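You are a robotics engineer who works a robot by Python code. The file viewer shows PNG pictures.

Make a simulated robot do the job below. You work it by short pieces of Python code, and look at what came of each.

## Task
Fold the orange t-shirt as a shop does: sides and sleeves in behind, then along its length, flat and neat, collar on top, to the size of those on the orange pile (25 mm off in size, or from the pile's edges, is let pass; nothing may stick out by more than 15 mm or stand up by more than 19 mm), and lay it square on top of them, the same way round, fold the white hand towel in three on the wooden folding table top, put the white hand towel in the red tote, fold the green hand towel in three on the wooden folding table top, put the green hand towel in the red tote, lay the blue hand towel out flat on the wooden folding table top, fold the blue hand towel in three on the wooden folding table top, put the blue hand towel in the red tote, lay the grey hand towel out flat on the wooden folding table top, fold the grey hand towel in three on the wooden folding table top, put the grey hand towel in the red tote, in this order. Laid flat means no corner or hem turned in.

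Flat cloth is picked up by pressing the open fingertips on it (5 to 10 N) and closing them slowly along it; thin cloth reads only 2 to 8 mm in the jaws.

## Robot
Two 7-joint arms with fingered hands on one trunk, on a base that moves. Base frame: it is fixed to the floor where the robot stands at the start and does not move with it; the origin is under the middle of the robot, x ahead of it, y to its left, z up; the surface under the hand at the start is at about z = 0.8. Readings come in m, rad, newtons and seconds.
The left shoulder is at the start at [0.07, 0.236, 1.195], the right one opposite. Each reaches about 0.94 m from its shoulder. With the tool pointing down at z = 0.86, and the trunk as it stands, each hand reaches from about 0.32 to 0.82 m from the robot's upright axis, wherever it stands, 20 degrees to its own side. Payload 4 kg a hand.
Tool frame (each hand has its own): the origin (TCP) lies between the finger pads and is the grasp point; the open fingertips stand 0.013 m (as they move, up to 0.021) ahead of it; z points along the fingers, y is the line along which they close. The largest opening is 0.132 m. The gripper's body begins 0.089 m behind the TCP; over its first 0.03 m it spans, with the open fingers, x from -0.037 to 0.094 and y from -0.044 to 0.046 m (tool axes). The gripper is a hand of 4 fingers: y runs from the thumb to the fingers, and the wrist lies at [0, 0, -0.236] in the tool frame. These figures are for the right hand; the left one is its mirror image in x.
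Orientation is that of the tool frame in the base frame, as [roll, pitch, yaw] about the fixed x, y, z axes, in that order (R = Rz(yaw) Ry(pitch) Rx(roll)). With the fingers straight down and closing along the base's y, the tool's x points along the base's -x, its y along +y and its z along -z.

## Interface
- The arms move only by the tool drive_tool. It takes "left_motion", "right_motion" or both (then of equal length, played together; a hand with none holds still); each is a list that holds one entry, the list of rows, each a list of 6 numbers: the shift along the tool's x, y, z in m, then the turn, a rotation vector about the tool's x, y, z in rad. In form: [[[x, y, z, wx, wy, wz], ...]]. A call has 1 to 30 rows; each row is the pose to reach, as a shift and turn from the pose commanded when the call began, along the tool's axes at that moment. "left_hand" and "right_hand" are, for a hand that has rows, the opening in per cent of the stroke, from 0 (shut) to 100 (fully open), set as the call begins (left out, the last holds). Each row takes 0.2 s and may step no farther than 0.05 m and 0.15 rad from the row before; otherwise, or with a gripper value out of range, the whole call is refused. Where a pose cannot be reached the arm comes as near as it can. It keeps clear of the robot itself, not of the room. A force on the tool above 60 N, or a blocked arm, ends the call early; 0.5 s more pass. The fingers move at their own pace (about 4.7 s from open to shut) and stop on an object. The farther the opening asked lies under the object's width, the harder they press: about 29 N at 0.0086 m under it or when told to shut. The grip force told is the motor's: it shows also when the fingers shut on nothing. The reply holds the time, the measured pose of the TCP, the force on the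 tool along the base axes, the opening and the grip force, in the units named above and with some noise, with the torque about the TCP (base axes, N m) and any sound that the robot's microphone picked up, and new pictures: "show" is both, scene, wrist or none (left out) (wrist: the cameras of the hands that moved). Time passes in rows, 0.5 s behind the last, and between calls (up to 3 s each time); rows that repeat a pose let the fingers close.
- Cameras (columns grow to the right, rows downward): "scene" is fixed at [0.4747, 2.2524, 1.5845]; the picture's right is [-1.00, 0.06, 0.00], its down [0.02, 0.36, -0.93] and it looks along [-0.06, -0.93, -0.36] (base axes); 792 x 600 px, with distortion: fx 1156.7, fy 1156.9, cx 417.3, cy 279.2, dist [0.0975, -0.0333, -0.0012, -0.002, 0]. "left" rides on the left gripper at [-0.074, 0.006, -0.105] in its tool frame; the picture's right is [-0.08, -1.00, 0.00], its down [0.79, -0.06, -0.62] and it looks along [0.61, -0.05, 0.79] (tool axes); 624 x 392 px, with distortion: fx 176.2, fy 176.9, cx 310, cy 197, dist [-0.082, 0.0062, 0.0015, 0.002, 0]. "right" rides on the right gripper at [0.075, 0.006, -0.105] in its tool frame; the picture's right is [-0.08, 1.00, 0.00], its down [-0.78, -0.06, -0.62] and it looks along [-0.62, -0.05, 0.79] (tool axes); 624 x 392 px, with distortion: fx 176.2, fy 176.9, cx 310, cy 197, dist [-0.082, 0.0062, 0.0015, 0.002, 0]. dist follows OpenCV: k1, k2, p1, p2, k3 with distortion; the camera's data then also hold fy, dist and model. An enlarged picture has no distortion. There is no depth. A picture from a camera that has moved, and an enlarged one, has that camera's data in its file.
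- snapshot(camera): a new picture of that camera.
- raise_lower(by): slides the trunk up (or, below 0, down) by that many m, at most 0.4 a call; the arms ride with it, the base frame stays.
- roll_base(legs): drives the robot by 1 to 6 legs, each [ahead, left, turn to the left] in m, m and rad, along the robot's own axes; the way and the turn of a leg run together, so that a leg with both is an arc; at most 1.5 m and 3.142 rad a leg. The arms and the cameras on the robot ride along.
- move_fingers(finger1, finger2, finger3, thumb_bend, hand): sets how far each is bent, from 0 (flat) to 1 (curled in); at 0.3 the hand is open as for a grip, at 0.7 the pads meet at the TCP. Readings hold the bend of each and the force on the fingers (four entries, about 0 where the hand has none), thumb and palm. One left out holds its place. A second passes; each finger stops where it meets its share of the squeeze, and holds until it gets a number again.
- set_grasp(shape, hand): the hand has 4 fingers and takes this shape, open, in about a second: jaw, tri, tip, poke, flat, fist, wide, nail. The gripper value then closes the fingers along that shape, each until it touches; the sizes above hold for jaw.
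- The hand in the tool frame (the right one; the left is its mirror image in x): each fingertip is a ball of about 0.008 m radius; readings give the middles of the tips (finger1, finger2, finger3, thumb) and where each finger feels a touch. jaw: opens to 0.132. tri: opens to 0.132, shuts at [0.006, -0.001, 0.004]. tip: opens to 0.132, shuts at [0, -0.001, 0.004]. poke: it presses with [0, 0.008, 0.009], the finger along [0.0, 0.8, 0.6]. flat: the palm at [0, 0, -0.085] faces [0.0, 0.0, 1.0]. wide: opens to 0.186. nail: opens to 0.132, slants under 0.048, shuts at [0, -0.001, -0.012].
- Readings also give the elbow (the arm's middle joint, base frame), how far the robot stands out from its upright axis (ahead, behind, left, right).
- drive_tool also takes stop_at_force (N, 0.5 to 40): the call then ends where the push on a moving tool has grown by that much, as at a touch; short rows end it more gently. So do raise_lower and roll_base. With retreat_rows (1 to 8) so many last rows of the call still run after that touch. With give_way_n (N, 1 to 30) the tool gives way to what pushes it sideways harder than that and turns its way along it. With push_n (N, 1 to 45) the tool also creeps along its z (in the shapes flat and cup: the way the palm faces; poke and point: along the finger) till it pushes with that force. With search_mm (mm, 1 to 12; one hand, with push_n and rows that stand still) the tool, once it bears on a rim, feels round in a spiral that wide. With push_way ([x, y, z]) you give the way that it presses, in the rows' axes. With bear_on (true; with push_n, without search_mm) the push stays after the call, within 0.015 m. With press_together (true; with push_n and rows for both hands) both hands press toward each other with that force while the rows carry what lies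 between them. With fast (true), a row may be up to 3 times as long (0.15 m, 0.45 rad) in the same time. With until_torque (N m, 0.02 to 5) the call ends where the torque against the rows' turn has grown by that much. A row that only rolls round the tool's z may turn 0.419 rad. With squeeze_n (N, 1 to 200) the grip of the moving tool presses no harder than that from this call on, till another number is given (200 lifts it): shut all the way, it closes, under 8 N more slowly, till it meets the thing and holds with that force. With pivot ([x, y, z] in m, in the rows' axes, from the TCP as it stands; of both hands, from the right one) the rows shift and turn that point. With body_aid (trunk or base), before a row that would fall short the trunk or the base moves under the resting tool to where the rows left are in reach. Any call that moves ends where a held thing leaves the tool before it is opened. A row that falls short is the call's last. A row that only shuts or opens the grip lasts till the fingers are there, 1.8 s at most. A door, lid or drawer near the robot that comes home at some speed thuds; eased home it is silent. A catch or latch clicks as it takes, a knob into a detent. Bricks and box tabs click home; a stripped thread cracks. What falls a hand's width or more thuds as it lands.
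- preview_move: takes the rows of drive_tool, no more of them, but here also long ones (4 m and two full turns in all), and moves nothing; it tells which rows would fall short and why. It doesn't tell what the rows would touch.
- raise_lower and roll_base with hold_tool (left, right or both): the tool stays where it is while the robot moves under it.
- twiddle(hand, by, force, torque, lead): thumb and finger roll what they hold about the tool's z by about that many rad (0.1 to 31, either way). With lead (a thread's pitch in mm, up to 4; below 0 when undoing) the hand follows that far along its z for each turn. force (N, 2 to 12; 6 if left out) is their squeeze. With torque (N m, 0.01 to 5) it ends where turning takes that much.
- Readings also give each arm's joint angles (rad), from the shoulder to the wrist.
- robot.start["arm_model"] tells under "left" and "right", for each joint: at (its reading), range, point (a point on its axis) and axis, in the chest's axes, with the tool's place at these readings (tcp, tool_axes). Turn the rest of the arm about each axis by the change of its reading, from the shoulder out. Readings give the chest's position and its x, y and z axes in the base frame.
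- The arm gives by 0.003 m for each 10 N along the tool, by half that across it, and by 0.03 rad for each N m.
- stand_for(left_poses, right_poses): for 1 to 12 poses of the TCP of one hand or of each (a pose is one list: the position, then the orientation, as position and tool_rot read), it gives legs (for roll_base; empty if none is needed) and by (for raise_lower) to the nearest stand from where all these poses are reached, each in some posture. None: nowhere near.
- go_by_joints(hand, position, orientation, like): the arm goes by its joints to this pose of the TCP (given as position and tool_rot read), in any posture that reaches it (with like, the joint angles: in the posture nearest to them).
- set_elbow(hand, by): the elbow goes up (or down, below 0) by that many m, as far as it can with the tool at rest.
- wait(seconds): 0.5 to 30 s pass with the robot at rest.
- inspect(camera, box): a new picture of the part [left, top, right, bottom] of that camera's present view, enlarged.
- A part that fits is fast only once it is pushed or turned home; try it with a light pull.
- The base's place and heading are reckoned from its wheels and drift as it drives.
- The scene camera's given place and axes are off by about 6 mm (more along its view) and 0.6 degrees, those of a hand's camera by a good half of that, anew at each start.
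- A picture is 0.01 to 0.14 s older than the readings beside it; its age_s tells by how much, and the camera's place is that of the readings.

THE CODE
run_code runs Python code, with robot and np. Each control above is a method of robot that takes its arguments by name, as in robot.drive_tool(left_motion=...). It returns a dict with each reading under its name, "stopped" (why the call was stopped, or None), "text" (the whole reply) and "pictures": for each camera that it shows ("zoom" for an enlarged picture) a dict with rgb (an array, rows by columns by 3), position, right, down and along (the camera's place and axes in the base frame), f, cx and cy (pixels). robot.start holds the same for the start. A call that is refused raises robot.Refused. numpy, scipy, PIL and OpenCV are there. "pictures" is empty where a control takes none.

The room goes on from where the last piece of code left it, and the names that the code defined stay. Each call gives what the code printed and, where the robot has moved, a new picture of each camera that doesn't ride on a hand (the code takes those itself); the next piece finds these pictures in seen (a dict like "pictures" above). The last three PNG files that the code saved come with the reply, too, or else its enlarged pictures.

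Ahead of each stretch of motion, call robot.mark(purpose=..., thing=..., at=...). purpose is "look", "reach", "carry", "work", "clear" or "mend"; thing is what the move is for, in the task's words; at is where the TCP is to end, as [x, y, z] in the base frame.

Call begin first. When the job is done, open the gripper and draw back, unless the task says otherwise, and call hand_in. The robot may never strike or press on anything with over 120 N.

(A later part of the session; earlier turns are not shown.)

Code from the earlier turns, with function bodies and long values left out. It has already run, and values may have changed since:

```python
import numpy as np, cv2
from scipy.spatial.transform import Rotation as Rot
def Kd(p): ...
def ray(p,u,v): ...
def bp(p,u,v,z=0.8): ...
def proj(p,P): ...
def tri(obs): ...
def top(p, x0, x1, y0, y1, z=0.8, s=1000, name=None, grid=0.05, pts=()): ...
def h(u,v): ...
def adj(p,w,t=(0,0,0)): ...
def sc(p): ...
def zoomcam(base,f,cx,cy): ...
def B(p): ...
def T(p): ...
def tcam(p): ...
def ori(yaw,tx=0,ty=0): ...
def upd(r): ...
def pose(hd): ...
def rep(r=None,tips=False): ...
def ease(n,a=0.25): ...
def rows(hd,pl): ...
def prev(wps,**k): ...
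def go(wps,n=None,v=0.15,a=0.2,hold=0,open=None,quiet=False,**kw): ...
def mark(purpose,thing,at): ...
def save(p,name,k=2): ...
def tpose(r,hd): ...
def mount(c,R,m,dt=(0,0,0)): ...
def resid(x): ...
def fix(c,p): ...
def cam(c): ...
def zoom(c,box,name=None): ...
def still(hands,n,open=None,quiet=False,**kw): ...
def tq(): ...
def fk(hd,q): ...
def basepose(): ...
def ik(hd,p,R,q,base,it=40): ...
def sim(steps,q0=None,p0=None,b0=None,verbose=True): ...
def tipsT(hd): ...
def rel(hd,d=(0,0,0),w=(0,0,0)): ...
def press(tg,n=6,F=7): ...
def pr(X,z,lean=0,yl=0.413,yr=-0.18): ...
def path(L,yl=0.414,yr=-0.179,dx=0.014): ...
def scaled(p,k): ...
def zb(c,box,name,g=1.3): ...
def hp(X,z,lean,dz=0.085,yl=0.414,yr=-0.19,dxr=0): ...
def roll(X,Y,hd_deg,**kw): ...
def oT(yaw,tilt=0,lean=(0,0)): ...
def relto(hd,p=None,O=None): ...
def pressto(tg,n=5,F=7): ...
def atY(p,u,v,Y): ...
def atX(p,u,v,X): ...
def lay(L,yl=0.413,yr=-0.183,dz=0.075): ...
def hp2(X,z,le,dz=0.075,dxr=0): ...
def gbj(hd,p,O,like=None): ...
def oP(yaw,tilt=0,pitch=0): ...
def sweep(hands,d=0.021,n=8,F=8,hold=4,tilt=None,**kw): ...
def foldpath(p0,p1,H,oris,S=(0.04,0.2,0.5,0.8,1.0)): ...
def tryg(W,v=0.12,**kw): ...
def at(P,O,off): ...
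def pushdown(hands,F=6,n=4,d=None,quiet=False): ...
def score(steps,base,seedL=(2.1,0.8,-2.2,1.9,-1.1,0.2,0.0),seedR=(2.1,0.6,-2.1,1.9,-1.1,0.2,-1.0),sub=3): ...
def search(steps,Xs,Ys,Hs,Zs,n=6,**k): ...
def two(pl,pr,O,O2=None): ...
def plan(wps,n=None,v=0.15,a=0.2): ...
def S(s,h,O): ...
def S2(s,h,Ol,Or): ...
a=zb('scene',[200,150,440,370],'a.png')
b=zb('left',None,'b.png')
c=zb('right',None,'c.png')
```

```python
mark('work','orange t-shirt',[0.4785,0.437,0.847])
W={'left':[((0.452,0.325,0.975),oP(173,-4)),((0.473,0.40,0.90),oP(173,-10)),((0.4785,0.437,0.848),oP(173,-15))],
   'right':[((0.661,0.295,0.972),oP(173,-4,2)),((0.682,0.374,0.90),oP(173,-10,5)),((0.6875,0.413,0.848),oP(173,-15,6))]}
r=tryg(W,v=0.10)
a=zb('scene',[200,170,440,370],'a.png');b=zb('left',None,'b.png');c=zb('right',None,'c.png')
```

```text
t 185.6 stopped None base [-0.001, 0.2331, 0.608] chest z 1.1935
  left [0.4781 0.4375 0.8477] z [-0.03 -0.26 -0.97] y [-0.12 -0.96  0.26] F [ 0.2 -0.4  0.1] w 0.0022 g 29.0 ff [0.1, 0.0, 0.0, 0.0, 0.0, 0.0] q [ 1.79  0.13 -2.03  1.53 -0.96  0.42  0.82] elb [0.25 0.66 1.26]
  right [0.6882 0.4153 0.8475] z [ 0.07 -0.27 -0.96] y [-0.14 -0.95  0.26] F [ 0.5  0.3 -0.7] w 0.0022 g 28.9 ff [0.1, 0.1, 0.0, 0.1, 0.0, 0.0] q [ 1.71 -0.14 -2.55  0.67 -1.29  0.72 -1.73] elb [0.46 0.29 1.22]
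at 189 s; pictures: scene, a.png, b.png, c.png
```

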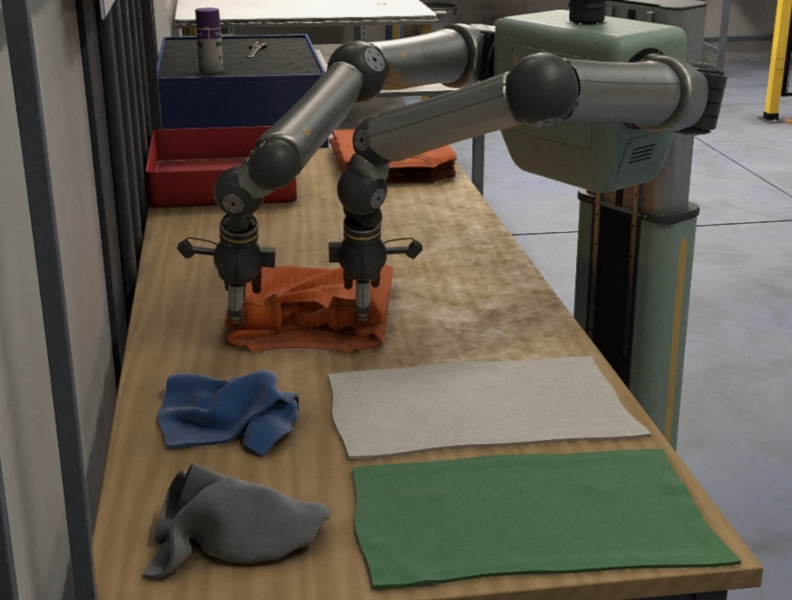

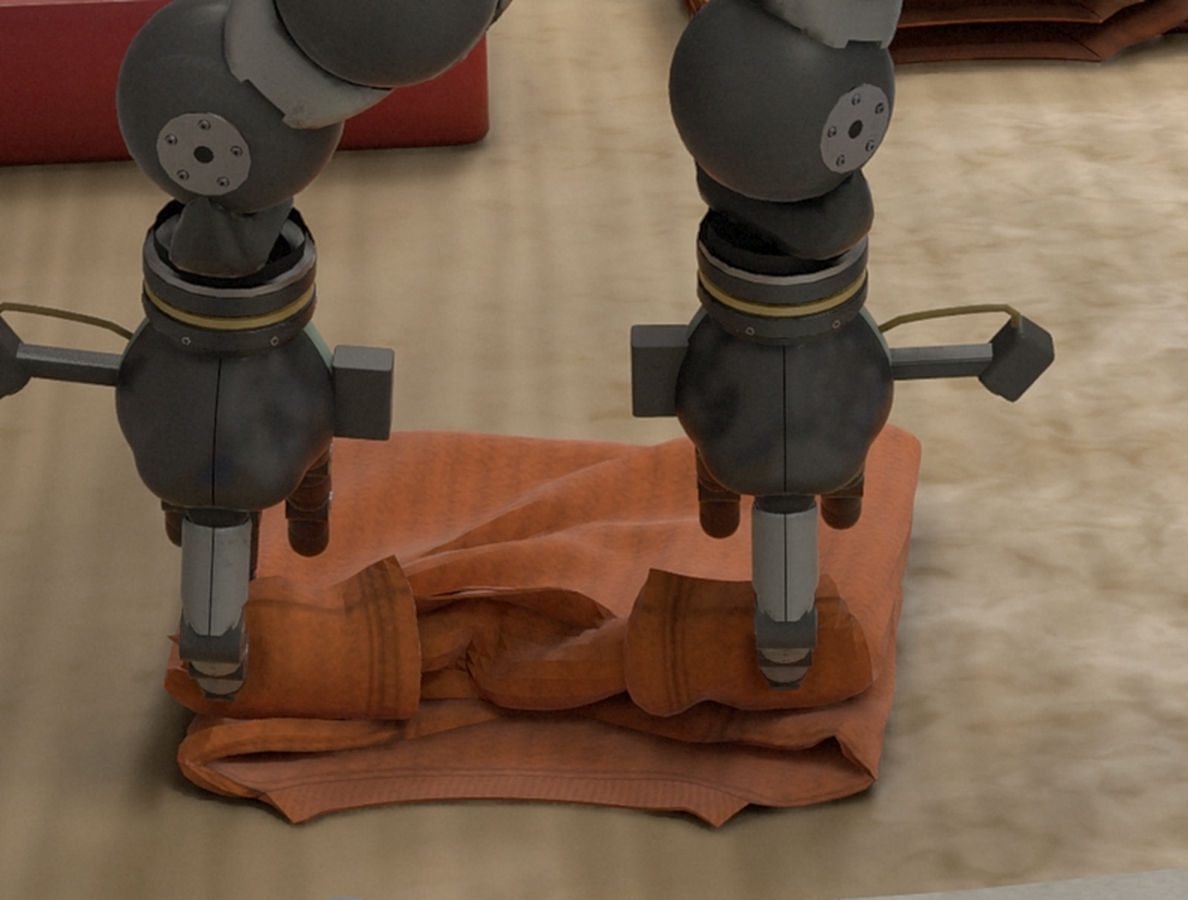

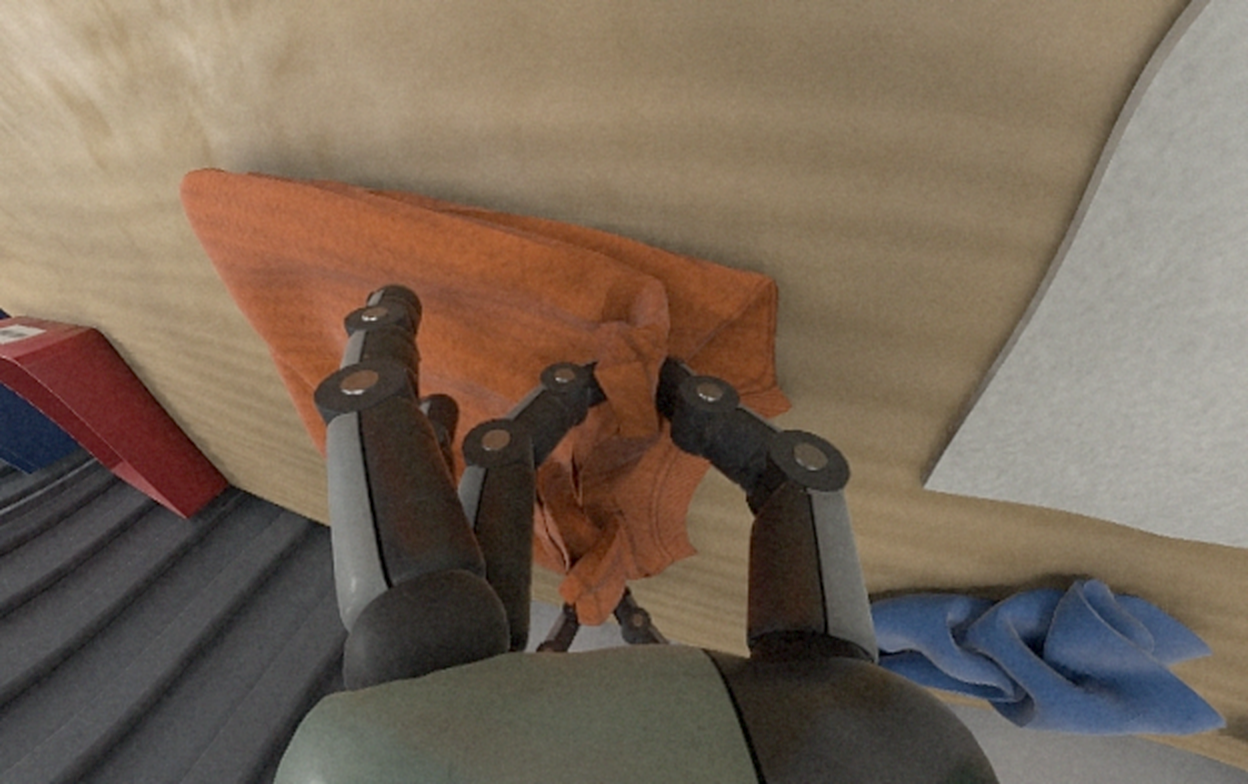

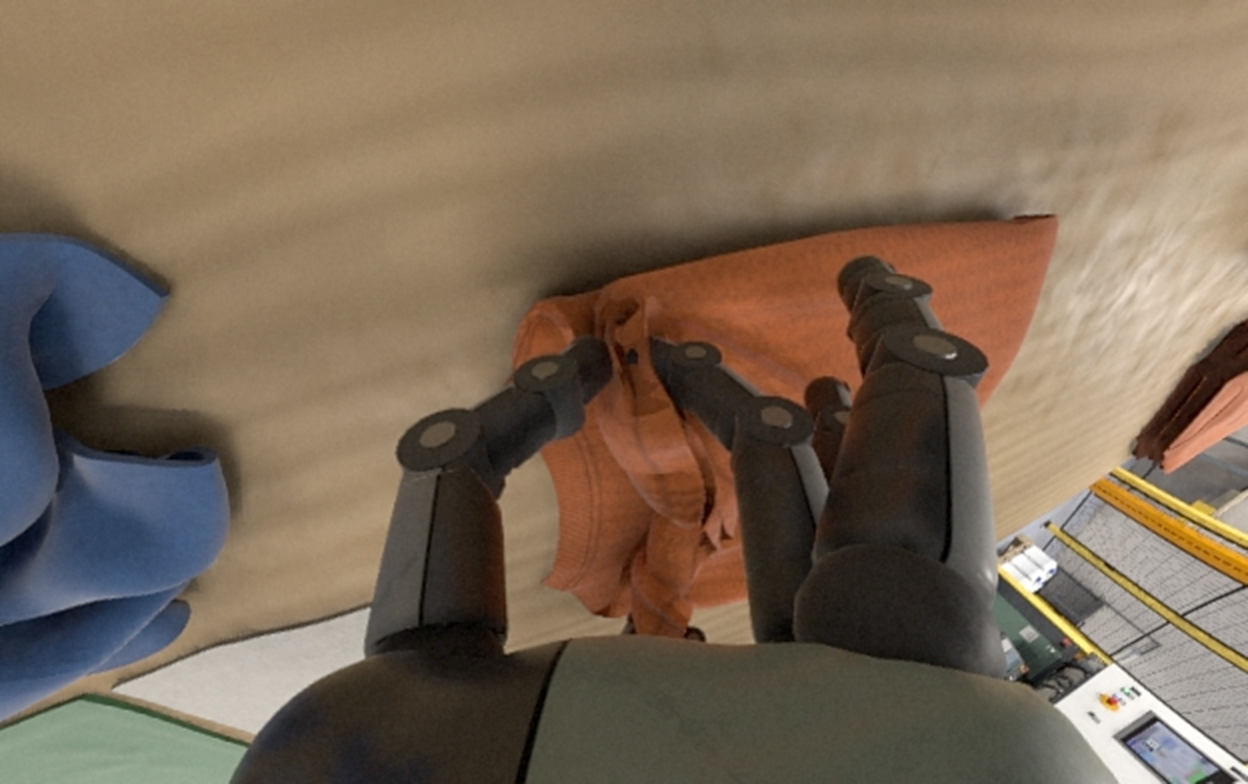

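```python
print('L: fold near',bp(b,181,185,0.82).round(3),'shoulder near',bp(b,776,280,0.808).round(3),'collar near',bp(b,790,407,0.803).round(3),'collar far',bp(b,697,552,0.803).round(3),'fold mid',bp(b,325,450,0.82).round(3))
print('R: fold far',bp(c,1057,217,0.815).round(3),'fold mid',bp(c,985,400,0.818).round(3),'shoulder far',bp(c,520,325,0.812).round(3),'collar near',bp(c,545,582,0.803).round(3))
print('S: ',[bp(a,*q).round(3) for q in [(298,825,0.803),(716,827,0.803),(180,755,0.812),(877,778,0.808),(905,427,0.825),(480,432,0.82)]])
a2=zb('scene',[215,255,405,360],'a.png')
```

```text
L: fold near [0.396 0.167 0.82 ] shoulder near [0.451 0.487 0.808] collar near [0.514 0.507 0.803] collar far [0.659 0.476 0.803] fold mid [0.608 0.151 0.82 ]
R: fold far [0.676 0.118 0.815] fold mid [0.539 0.133 0.818] shoulder far [0.7   0.448 0.812] collar near [0.513 0.503 0.803]
S:  [array([0.656, 0.48 , 0.803]), array([0.508, 0.504, 0.803]), array([0.697, 0.432, 0.812]), array([0.447, 0.481, 0.808]), array([0.393, 0.161, 0.825]), array([0.569, 0.127, 0.82 ])]
at 190 s; pictures: a.png
```

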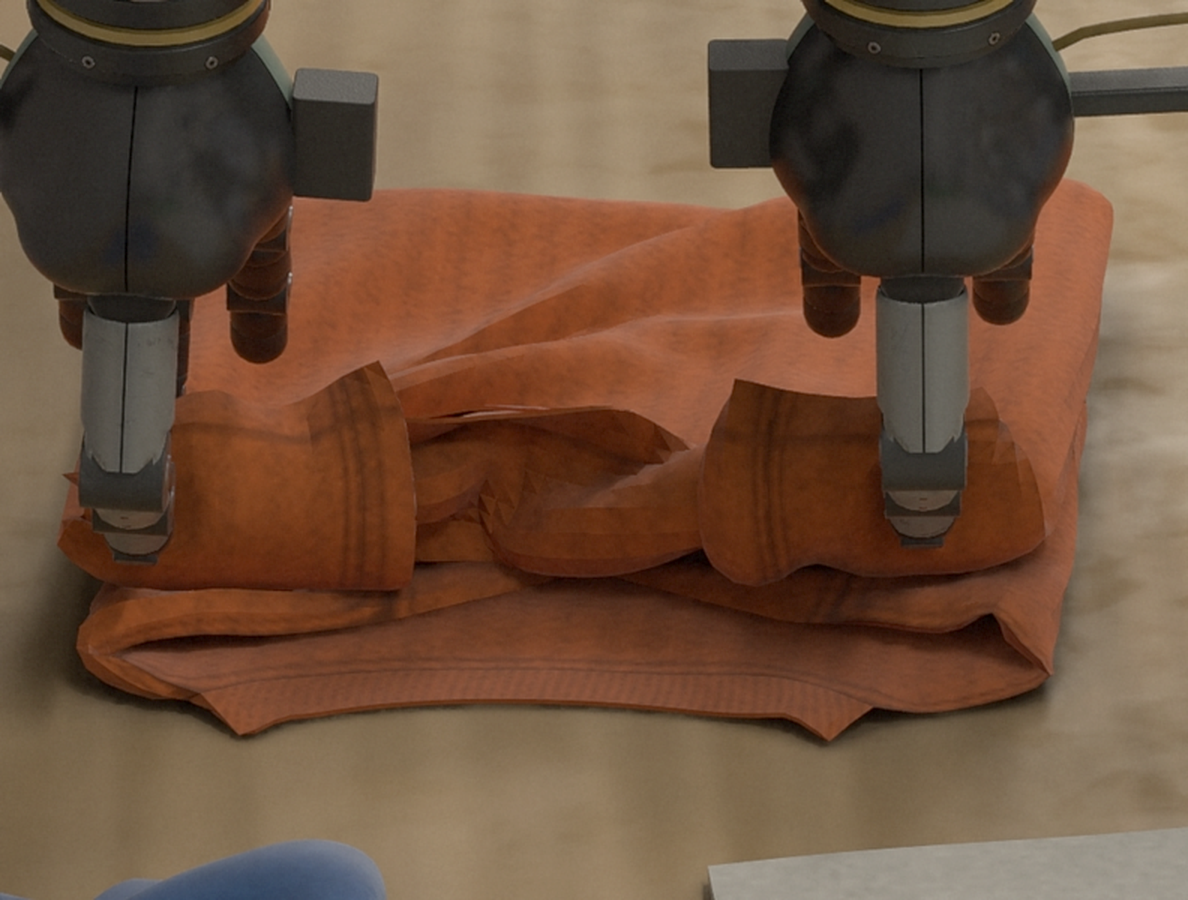

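```python
W={'left':[((0.4665,0.441,0.845),oP(173,-18))],'right':[((0.6865,0.415,0.845),oP(173,-16,6))]}
r=tryg(W,v=0.05)
a2=zb('scene',[215,255,405,360],'a.png')
for tl in (8,):
    W={'left':[((0.470,0.465,0.845),oP(173,-5)),((0.477,0.52,0.843),oP(173,tl))],'right':[((0.690,0.44,0.845),oP(173,-5,6)),((0.697,0.495,0.843),oP(173,tl,6))]}
    prev(W)
```

```text
t 191.7 stopped None base [-0.001, 0.2331, 0.608] chest z 1.1937
  left [0.4673 0.4416 0.8456] z [-0.03 -0.3  -0.95] y [-0.12 -0.94  0.31] F [ 0.1 -0.3 -0.5] w 0.0022 g 29.0 ff [0.0, 0.0, 0.1, 0.1, 0.0, 0.0] q [ 1.78  0.19 -2.02  1.58 -0.93  0.42  0.81] elb [0.24 0.68 1.25]
  right [0.6865 0.4137 0.845 ] z [ 0.07 -0.28 -0.96] y [-0.15 -0.95  0.27] F [ 0.4  0.4 -0.7] w 0.0022 g 29.0 ff [0.0, 0.0, 0.1, 0.0, 0.0, 0.0] q [ 1.69 -0.14 -2.53  0.63 -1.33  0.7  -1.76] elb [0.46 0.29 1.21]
every row is in reach
left fingertips at the last pose, as now bent (base frame): [[0.402, 0.481, 0.828], [0.427, 0.554, 0.835], [0.448, 0.484, 0.828], [0.427, 0.573, 0.842]]
right fingertips at the last pose, as now bent (base frame): [[0.67, 0.479, 0.831], [0.649, 0.55, 0.836], [0.625, 0.48, 0.826], [0.648, 0.567, 0.843]]
at 192 s; pictures: scene, a.png
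```

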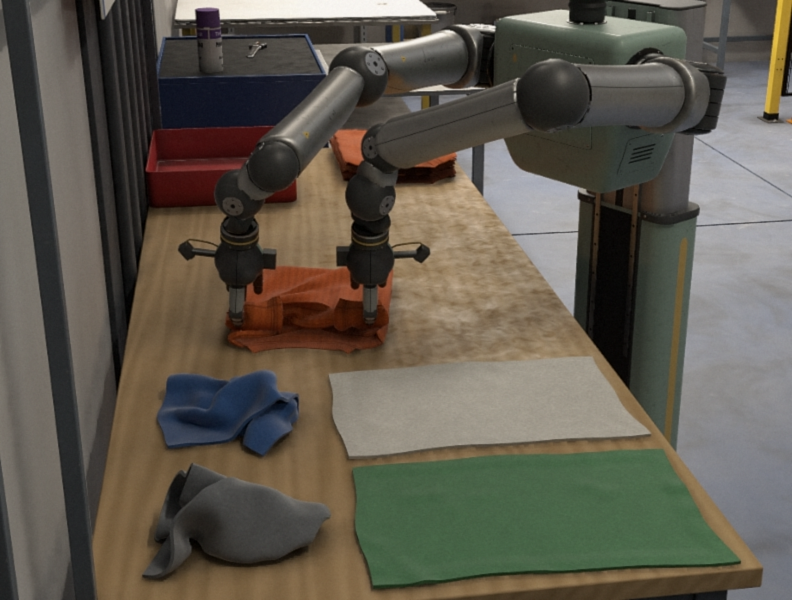

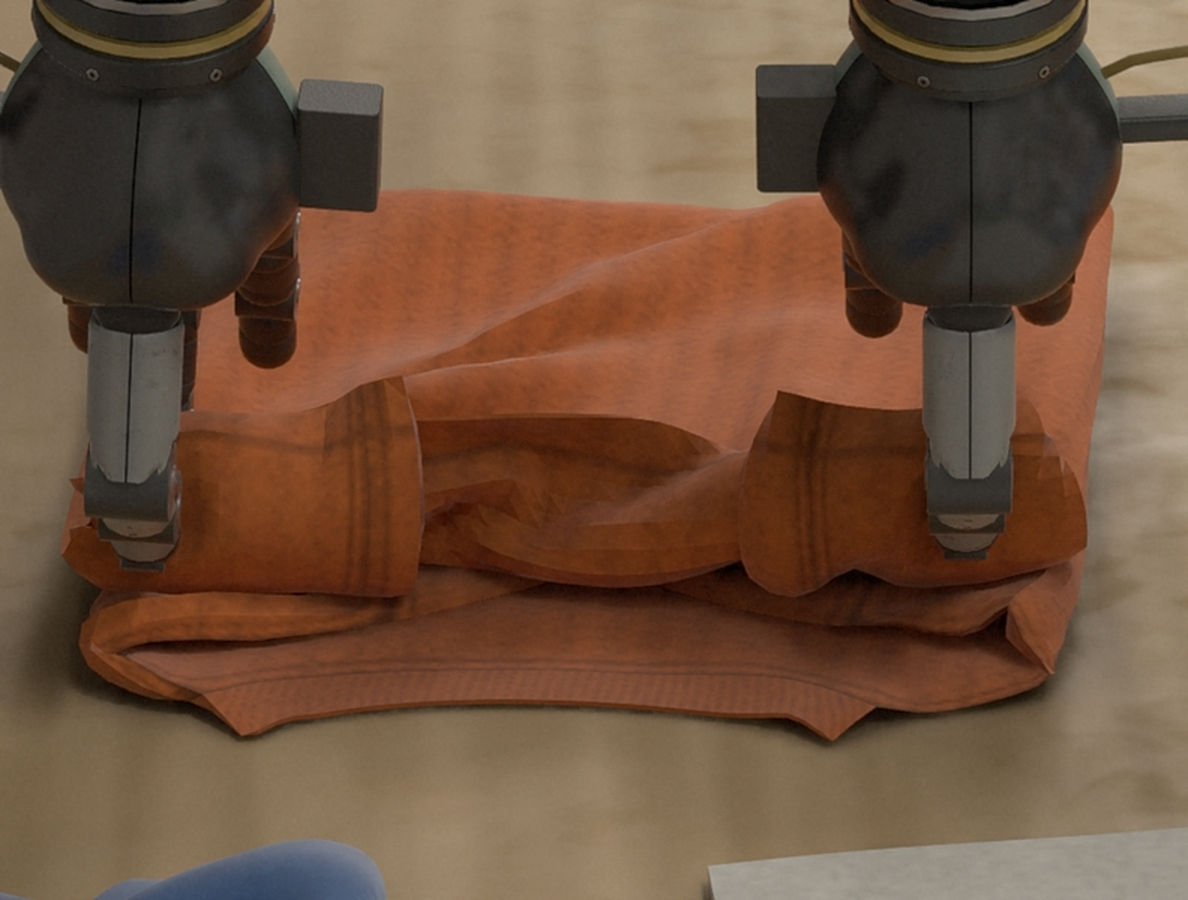

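```python
mark('clear','orange t-shirt',[0.477,0.52,0.843])
W={'left':[((0.470,0.47,0.845),oP(173,-3)),((0.477,0.525,0.842),oP(173,6))],'right':[((0.690,0.443,0.845),oP(173,-3,6)),((0.695,0.497,0.842),oP(173,6,6))]}
r=tryg(W,n=16,open=45)
a=zb('scene',[215,255,405,380],'a.png');b=zb('left',None,'b.png');c=zb('right',None,'c.png')
```

```text
t 196.0 stopped None base [-0.001, 0.2331, 0.608] chest z 1.1935
  left [0.476  0.5249 0.8416] z [ 0.01  0.1  -0.99] y [-0.12 -0.99 -0.1 ] F [-0.2  0.2  0.3] w 0.0598 g 0.0 ff [0.0, 0.0, 0.1, 0.0, 0.1, 0.1] q [ 1.89  0.06 -2.16  1.57 -1.08  0.25  0.85] elb [0.26 0.64 1.29]
  right [0.6935 0.4959 0.8423] z [ 0.12  0.09 -0.99] y [-0.11 -0.99 -0.1 ] F [0.1 0.5 0. ] w 0.0596 g 0.0 ff [0.1, 0.0, 0.0, 0.0, 0.1, 0.0] q [ 1.73  0.09 -2.18  0.91 -1.05  0.38 -1.58] elb [0.5  0.23 1.23]
at 196 s; pictures: scene, a.png, b.png, c.png
```

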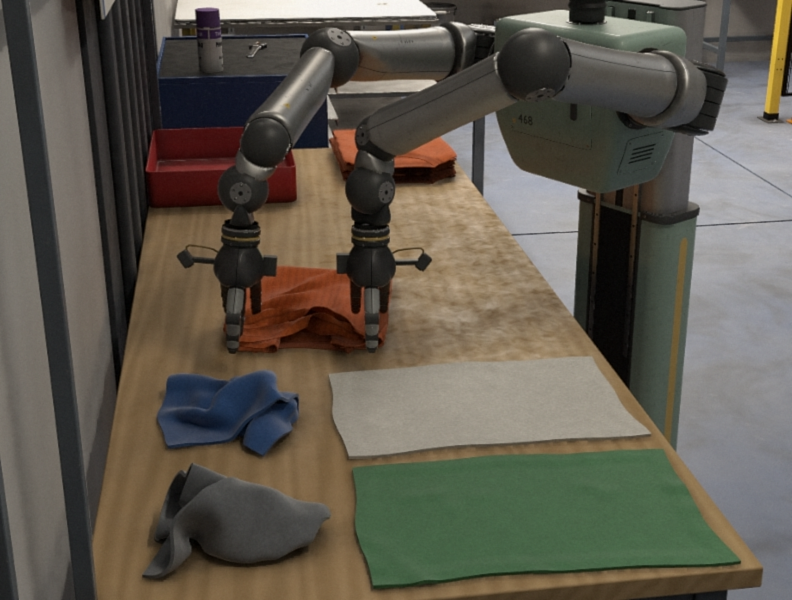

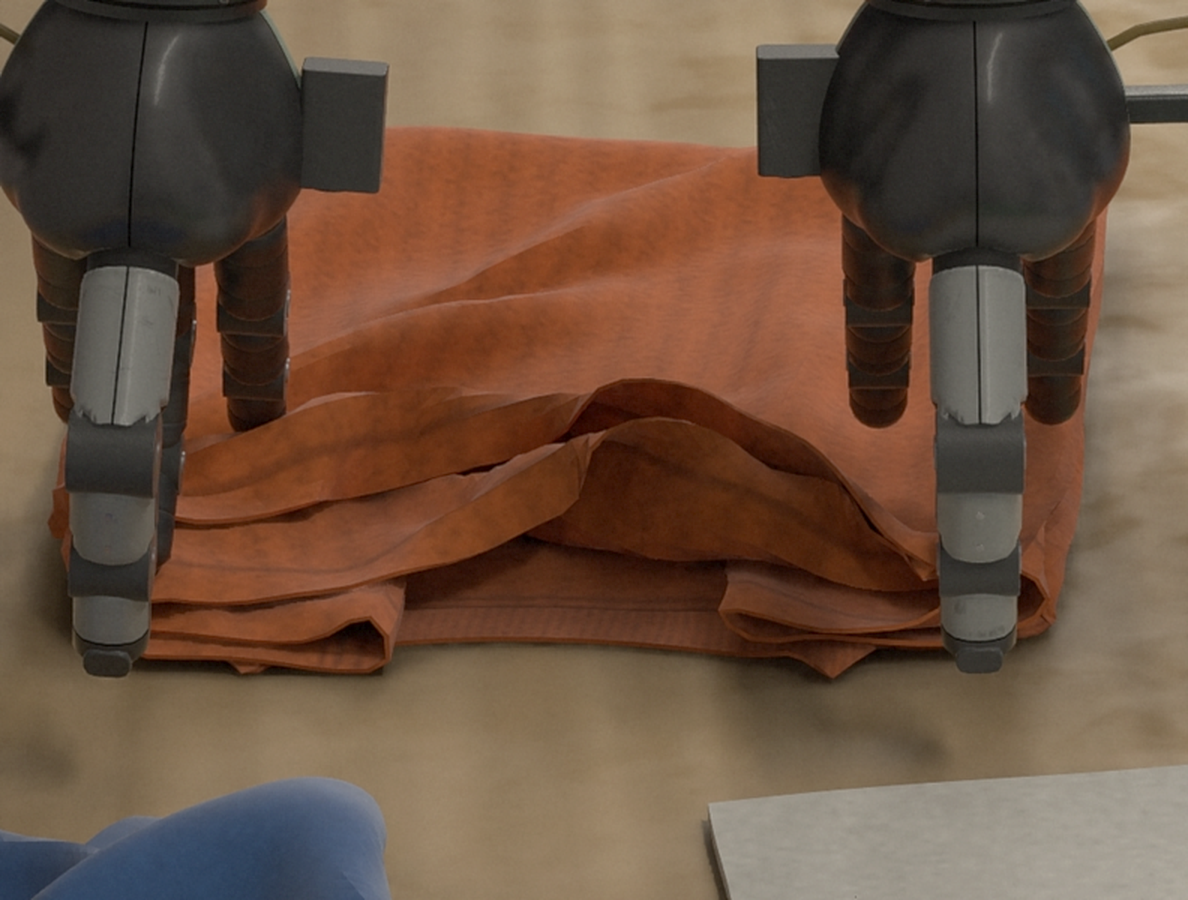

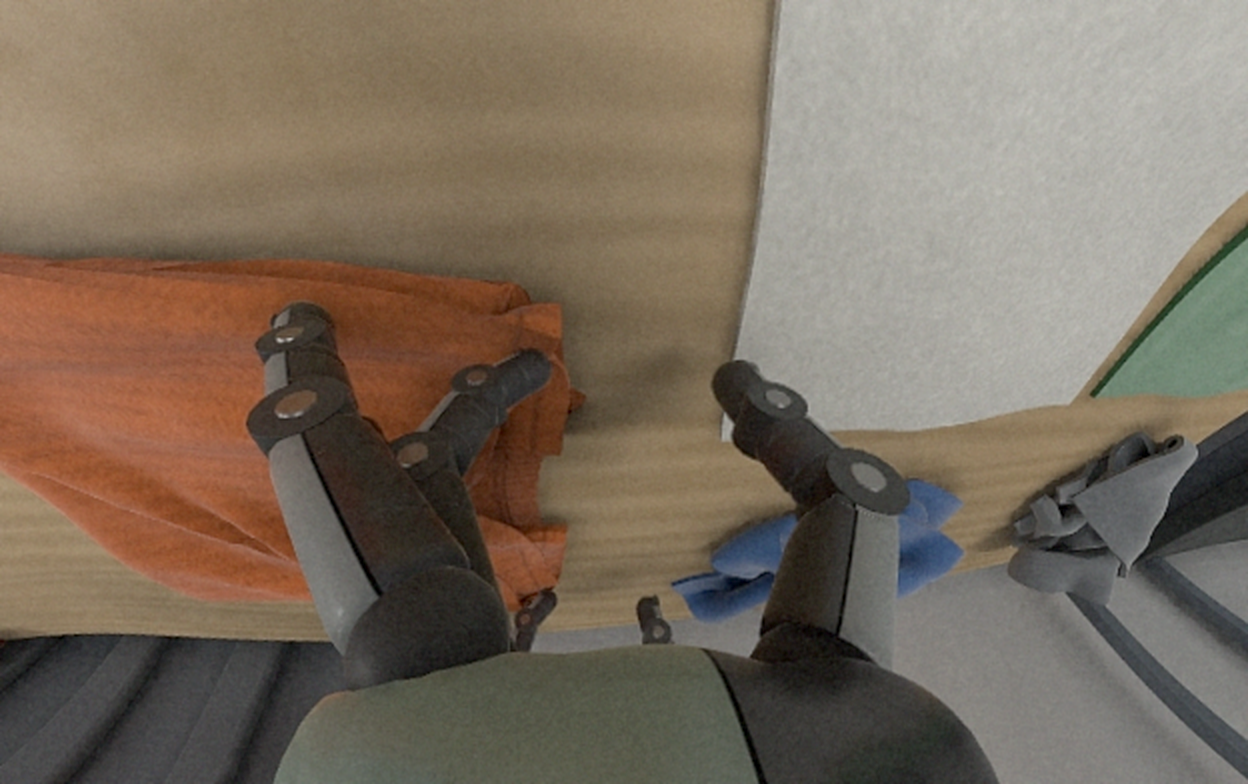

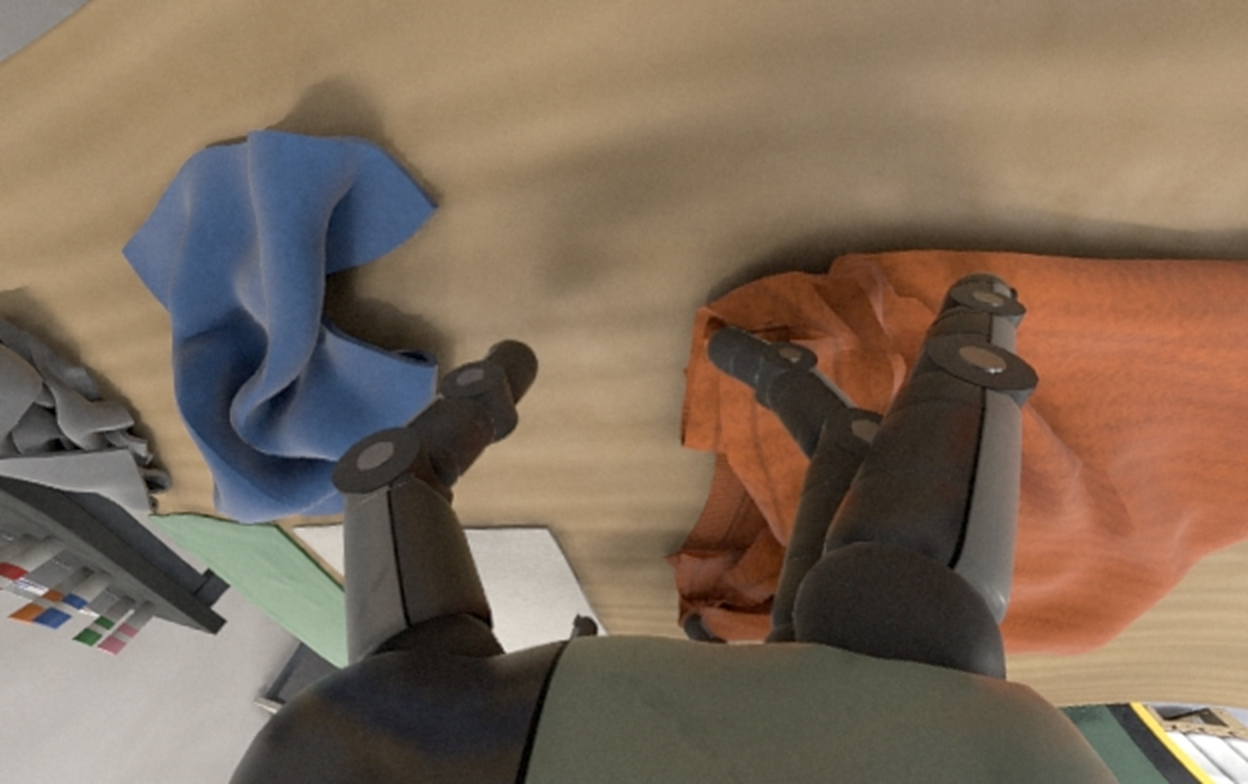

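```python
np.set_printoptions(suppress=True)
def pair(c,yaw,half=0.087,tilt=0,pl=0,pr=0):
    "pinch pair about centre c; yaw as the hands' (171: left near)"
    u=Rot.from_euler('z',np.radians(yaw-180)).apply([1,0,0])
    c=np.array(c,float)
    return {'left':(c-u*half,oP(yaw,tilt,pl)),'right':(c+u*half,oP(yaw,tilt,pr))}
sl=(1.9,0.06,-2.16,1.57,-1.08,0.25,0.85);sr=(1.8,0.4,-2.18,1.4,-1.05,0.38,-1.58)
print('pinch+lift')
res=search([pair((0.54,0.155,0.815),171),pair((0.52,0.16,1.17),171)],[0.02,-0.04],[-0.05,0.03,0.1,0.16,0.23],[10,20,30],[1.195,1.3,1.38],n=8,seedL=sl,seedR=sr)
print('lay')
res=search([pair((0.268,-0.42,1.2),0),pair((0.268,-0.58,1.05),0,tilt=-5),pair((0.268,-0.76,0.89),0,tilt=-20),pair((0.268,-0.83,0.89),0,tilt=5)],[-0.12,-0.2,-0.28],[-0.25,-0.35,-0.45,-0.55],[-20,-35,-50],[1.3,1.38],n=8,seedL=(1.8,0.4,-2.18,1.4,-1.05,0.38,-1.58),seedR=sl)
```

```text
pinch+lift
[0.    0.187 0.128] (0.02, 0.1, 10, 1.38) {'left': [2.1, 0.2, -1.8, 2.0, -1.3, 0.4, 1.4], 'right': [2.0, 0.2, -2.0, 1.4, -1.3, 0.5, -1.6]}
[0.    0.182 0.154] (0.02, 0.1, 20, 1.38) {'left': [2.1, 0.0, -1.8, 1.8, -1.3, 0.4, 1.3], 'right': [2.1, 0.4, -2.1, 1.6, -1.3, 0.5, -1.5]}
[0.    0.172 0.139] (0.02, 0.16, 10, 1.38) {'left': [2.0, 0.1, -1.8, 1.8, -1.3, 0.4, 1.5], 'right': [2.1, 0.3, -2.1, 1.5, -1.3, 0.5, -1.6]}
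[0.    0.166 0.141] (0.02, 0.03, 20, 1.38) {'left': [2.1, 0.2, -1.9, 1.9, -1.2, 0.4, 1.2], 'right': [2.0, 0.2, -2.0, 1.4, -1.3, 0.5, -1.5]}
[0.    0.14  0.147] (0.02, -0.05, 30, 1.38) {'left': [2.1, 0.1, -1.9, 1.8, -1.2, 0.5, 0.9], 'right': [2.0, 0.3, -2.1, 1.3, -1.3, 0.5, -1.4]}
[0.    0.131 0.157] (0.02, 0.03, 30, 1.38) {'left': [2.1, -0.0, -1.8, 1.7, -1.3, 0.5, 1.1], 'right': [2.1, 0.5, -2.1, 1.6, -1.3, 0.5, -1.4]}
[0.    0.13  0.132] (0.02, 0.16, 10, 1.3) {'left': [2.2, 0.1, -1.7, 1.8, -1.3, 0.6, 1.4], 'right': [2.2, 0.3, -2.1, 1.4, -1.3, 0.7, -1.7]}
[0.    0.124 0.13 ] (0.02, 0.1, 10, 1.3) {'left': [2.2, 0.2, -1.8, 1.9, -1.3, 0.6, 1.4], 'right': [2.2, 0.1, -2.1, 1.3, -1.3, 0.7, -1.7]}
lay
[0.006 0.02  0.124] (-0.12, -0.45, -35, 1.3) {'left': [1.7, -0.1, -2.1, 1.1, -1.0, 0.3, -1.3], 'right': [1.8, 0.4, -2.2, 1.9, -1.0, -0.0, 0.9]}
[0.006 0.02  0.135] (-0.12, -0.55, -20, 1.3) {'left': [1.6, -0.1, -2.0, 1.2, -1.1, 0.2, -1.4], 'right': [1.9, 0.4, -2.3, 2.2, -1.0, -0.1, 1.3]}
[0.018 0.02  0.128] (-0.12, -0.45, -35, 1.38) {'left': [1.5, -0.1, -2.2, 0.9, -0.9, 0.3, -1.4], 'right': [1.7, 0.3, -2.3, 1.8, -0.9, -0.1, 0.8]}
[0.019 0.02  0.14 ] (-0.12, -0.55, -20, 1.38) {'left': [1.4, -0.2, -1.9, 1.0, -1.1, 0.0, -1.6], 'right': [1.7, 0.3, -2.4, 2.1, -0.8, -0.2, 1.3]}
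[0.026 0.02  0.114] (-0.12, -0.35, -50, 1.3) {'left': [1.5, 0.0, -2.0, 0.8, -1.2, 0.3, -1.4], 'right': [1.8, 0.1, -2.3, 1.5, -0.9, 0.2, 0.5]}
[0.028 0.02  0.123] (-0.2, -0.55, -20, 1.3) {'left': [1.7, -0.2, -2.3, 0.9, -0.9, 0.5, -1.5], 'right': [2.0, 0.2, -2.5, 2.0, -0.8, 0.1, 1.3]}
[0.03  0.02  0.073] (-0.28, -0.25, -20, 1.3) {'left': [1.9, -0.4, -2.5, 0.6, -1.1, 1.1, -1.7], 'right': [2.2, 0.4, -2.1, 1.7, -1.2, 0.5, 1.0]}
[0.03  0.02  0.174] (-0.28, -0.25, -50, 1.38) {'left': [2.3, 0.8, -2.3, 1.6, -1.4, 0.5, -1.6], 'right': [2.0, -0.4, -1.6, 1.2, -1.4, 0.4, 0.7]}
at 196 s; pictures: none, as the robot has not moved
```

```python
LAY=[pair((0.268,-0.42,1.2),0),pair((0.268,-0.58,1.05),0,tilt=-5),pair((0.268,-0.755,0.89),0,tilt=-15),pair((0.268,-0.83,0.89),0,tilt=5)]
res=search(LAY,[-0.04,-0.08,-0.12,-0.16],[-0.45,-0.52,-0.59,-0.66],[-10,-20,-30,-40],[1.3,1.36],n=10,seedL=(1.8,0.4,-2.18,1.4,-1.05,0.38,-1.58),seedR=sl)
```

```text
[0.    0.02  0.135] (-0.04, -0.45, -30, 1.3) {'left': [1.7, -0.2, -2.1, 1.2, -1.0, 0.3, -1.2], 'right': [1.8, 0.7, -2.2, 2.2, -1.2, -0.2, 0.9]}
[0.   0.02 0.13] (-0.04, -0.52, -20, 1.36) {'left': [1.4, -0.2, -1.9, 1.1, -1.1, 0.0, -1.4], 'right': [1.6, 0.6, -2.3, 2.3, -1.1, -0.4, 1.2]}
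[0.001 0.02  0.116] (-0.04, -0.59, -10, 1.36) {'left': [1.4, -0.3, -2.0, 1.3, -1.1, -0.0, -1.4], 'right': [1.7, 0.4, -2.4, 2.4, -1.0, -0.5, 1.6]}
[0.    0.02  0.135] (-0.08, -0.45, -30, 1.3) {'left': [1.6, -0.2, -2.1, 1.0, -1.1, 0.3, -1.3], 'right': [1.8, 0.6, -2.2, 2.1, -1.1, -0.2, 0.9]}
[0.    0.02  0.132] (-0.08, -0.52, -20, 1.3) {'left': [1.6, -0.2, -2.0, 1.2, -1.1, 0.2, -1.3], 'right': [1.8, 0.6, -2.2, 2.3, -1.2, -0.2, 1.2]}
[0.    0.02  0.126] (-0.08, -0.59, -10, 1.3) {'left': [1.6, -0.2, -2.0, 1.3, -1.1, 0.2, -1.4], 'right': [1.7, 0.6, -2.2, 2.4, -1.2, -0.3, 1.6]}
[0.002 0.02  0.133] (-0.08, -0.52, -20, 1.36) {'left': [1.4, -0.2, -1.9, 1.0, -1.1, 0.0, -1.5], 'right': [1.6, 0.6, -2.3, 2.2, -1.0, -0.4, 1.2]}
[0.002 0.02  0.129] (-0.08, -0.59, -10, 1.36) {'left': [1.4, -0.2, -1.9, 1.1, -1.1, -0.0, -1.6], 'right': [1.7, 0.4, -2.4, 2.3, -0.9, -0.4, 1.5]}
[0.002 0.02  0.138] (-0.12, -0.52, -20, 1.3) {'left': [1.6, -0.2, -2.0, 1.0, -1.1, 0.2, -1.5], 'right': [1.8, 0.6, -2.2, 2.2, -1.1, -0.2, 1.2]}
[0.002 0.02  0.138] (-0.12, -0.52, -30, 1.3) {'left': [1.7, -0.0, -2.2, 1.3, -0.9, 0.3, -1.2], 'right': [2.0, 0.1, -2.5, 2.1, -0.7, 0.0, 1.2]}
at 196 s; pictures: none, as the robot has not moved
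```

```python
mark('clear','orange t-shirt',[0.476,0.525,0.98])
upd(robot.raise_lower(by=0.135))
mark('reach','orange t-shirt',[0.52,0.29,0.98])
r=roll(0.02,0.08,20)
a=zb('scene',[205,220,425,370],'a.png');b=zb('left',None,'b.png');c=zb('right',None,'c.png')
```

```text
t 200.2 stopped None base [0.0109, 0.0784, 0.444] chest z 1.3287
  left [0.5192 0.286  0.9766] z [ 0.03  0.1  -0.99] y [-0.28 -0.95 -0.1 ] F [0.1 0.6 0.7] w 0.0598 g 0.0 ff [0.0, 0.0, 0.1, 0.0, 0.0, 0.0] q [ 1.9   0.06 -2.17  1.57 -1.08  0.26  0.85] elb [0.32 0.43 1.42]
  right [0.7291 0.2214 0.9769] z [ 0.13  0.07 -0.99] y [-0.28 -0.95 -0.11] F [ 0.4 -0.3 -0.1] w 0.0596 g 0.0 ff [0.0, 0.0, 0.0, 0.0, 0.1, 0.0] q [ 1.72  0.09 -2.17  0.9  -1.06  0.37 -1.6 ] elb [ 0.49 -0.01  1.36]
base now [ 0.018  0.077 20.189  1.329]
at 200 s; pictures: scene, a.png, b.png, c.png
```

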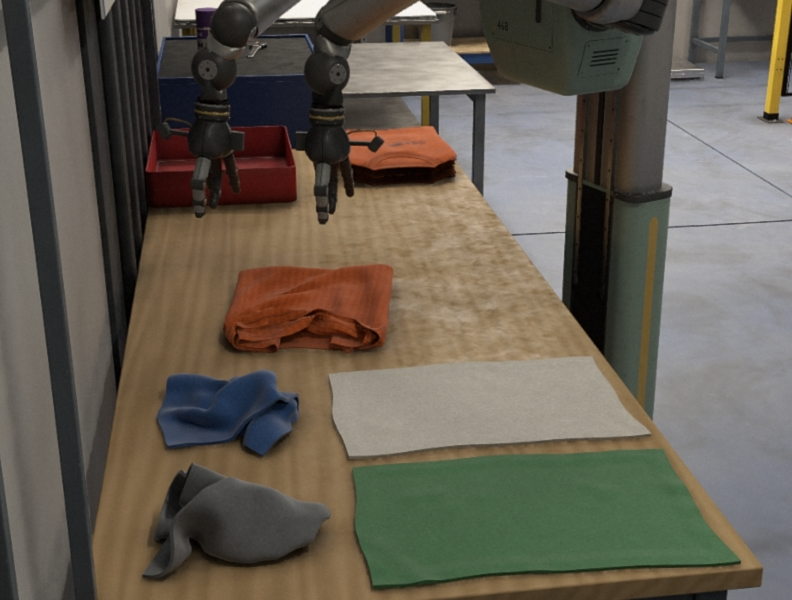

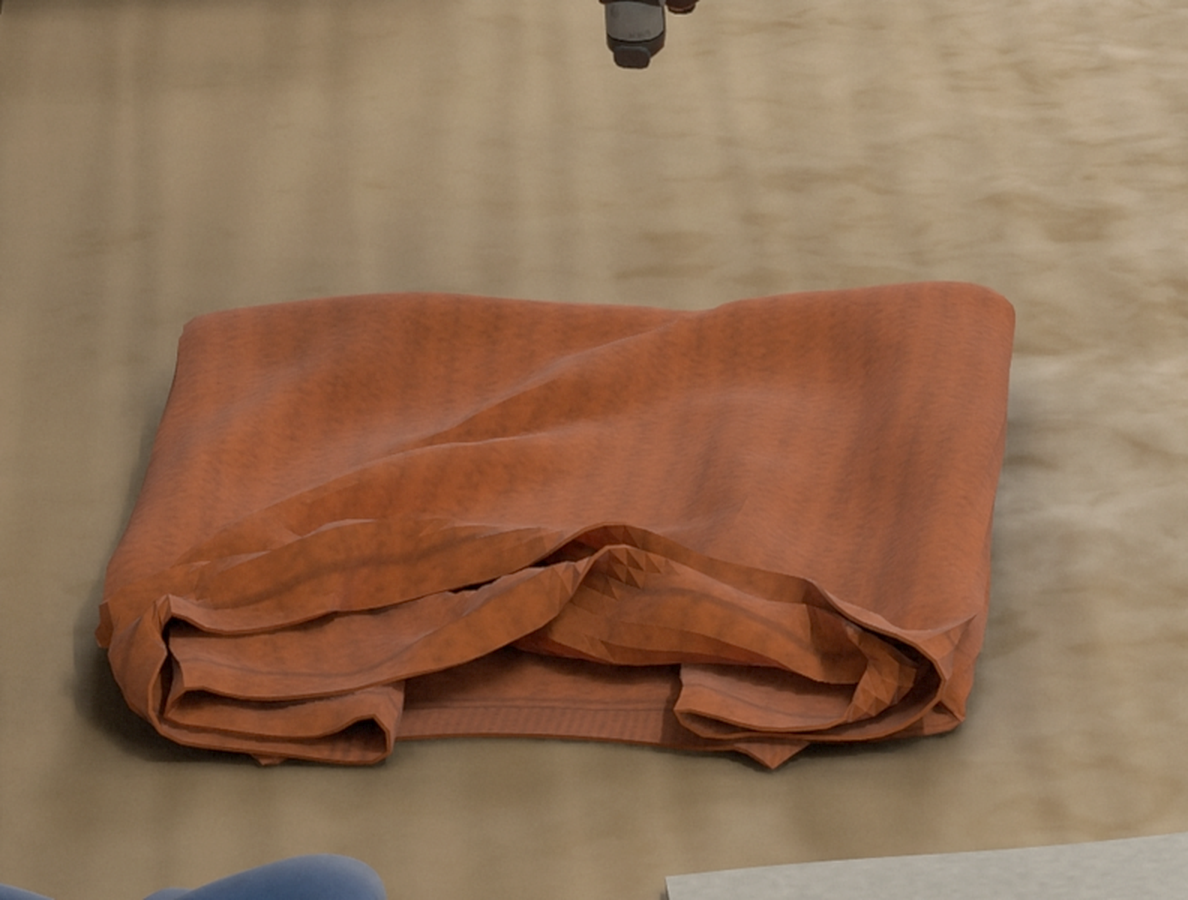

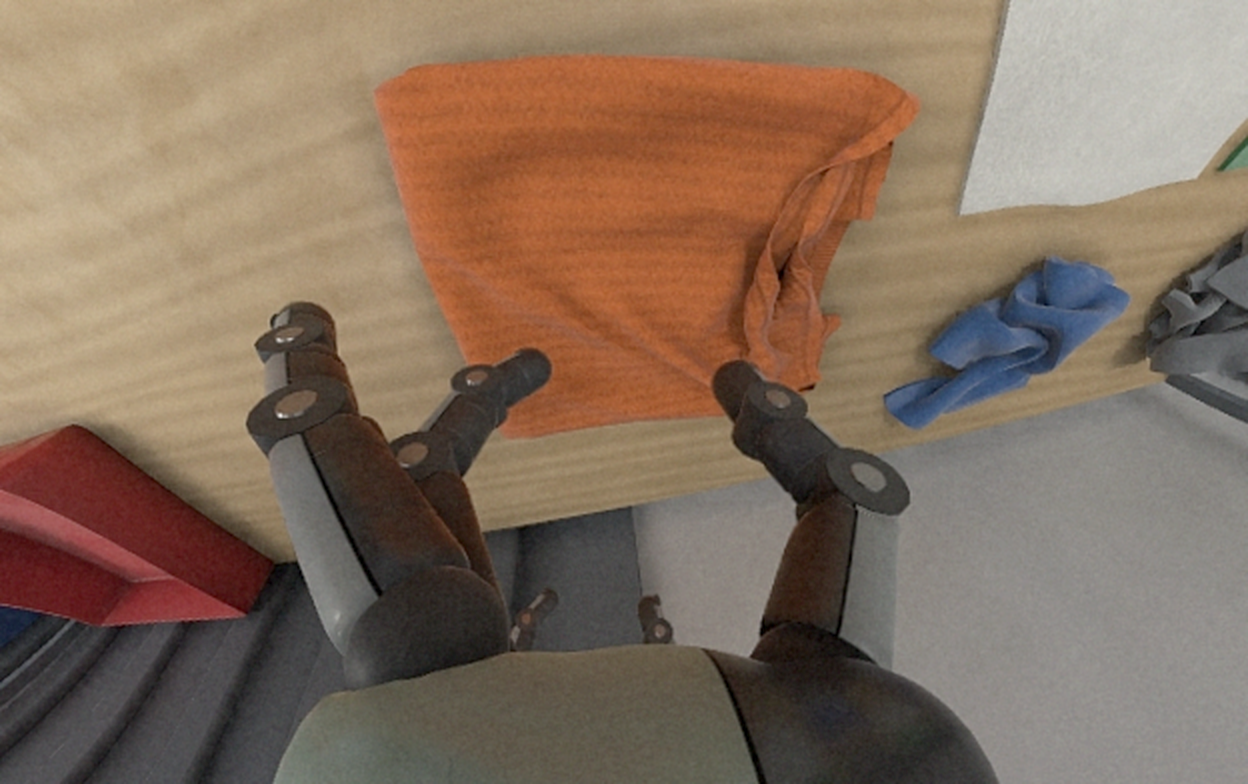

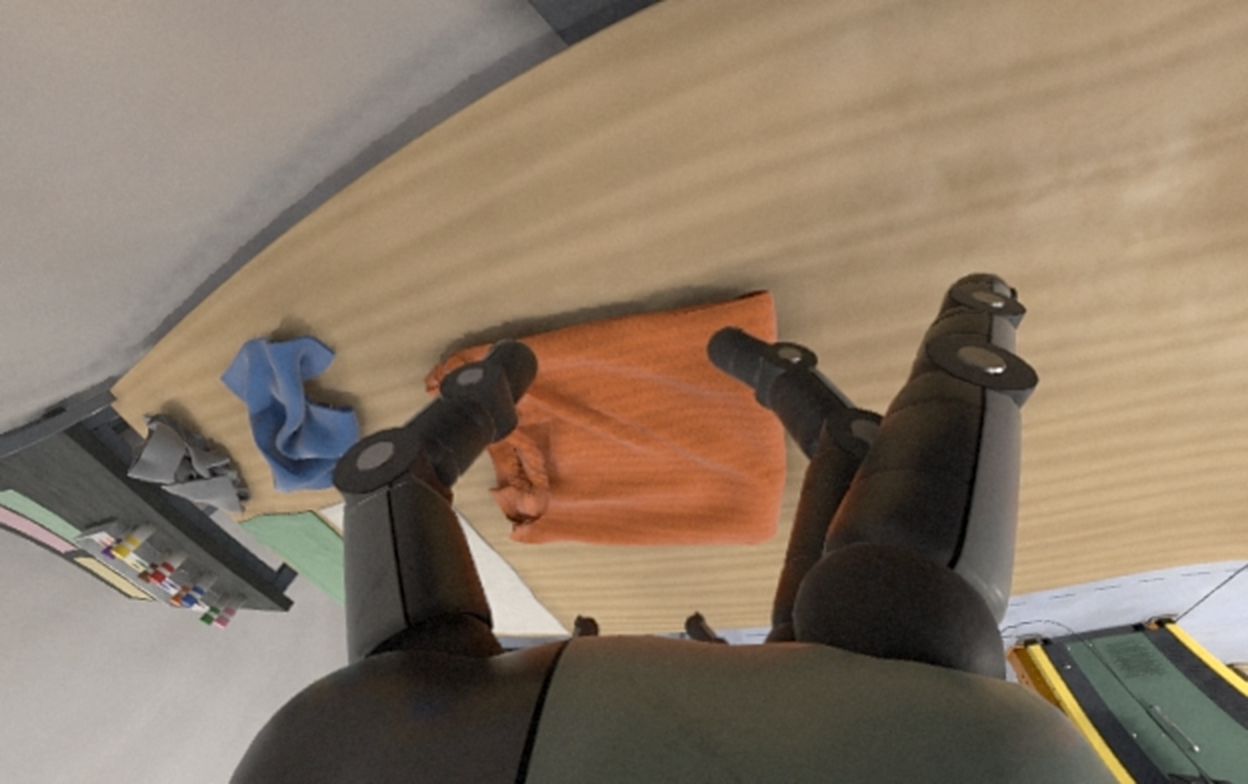

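```python
top(b,0.35,0.76,0.05,0.56,z=0.818,s=2000,name='a.png');top(c,0.35,0.76,0.05,0.56,z=0.818,s=2000,name='b.png')
PK=[a,b,c]
```

```text
at 200 s; pictures: a.png, b.png
```

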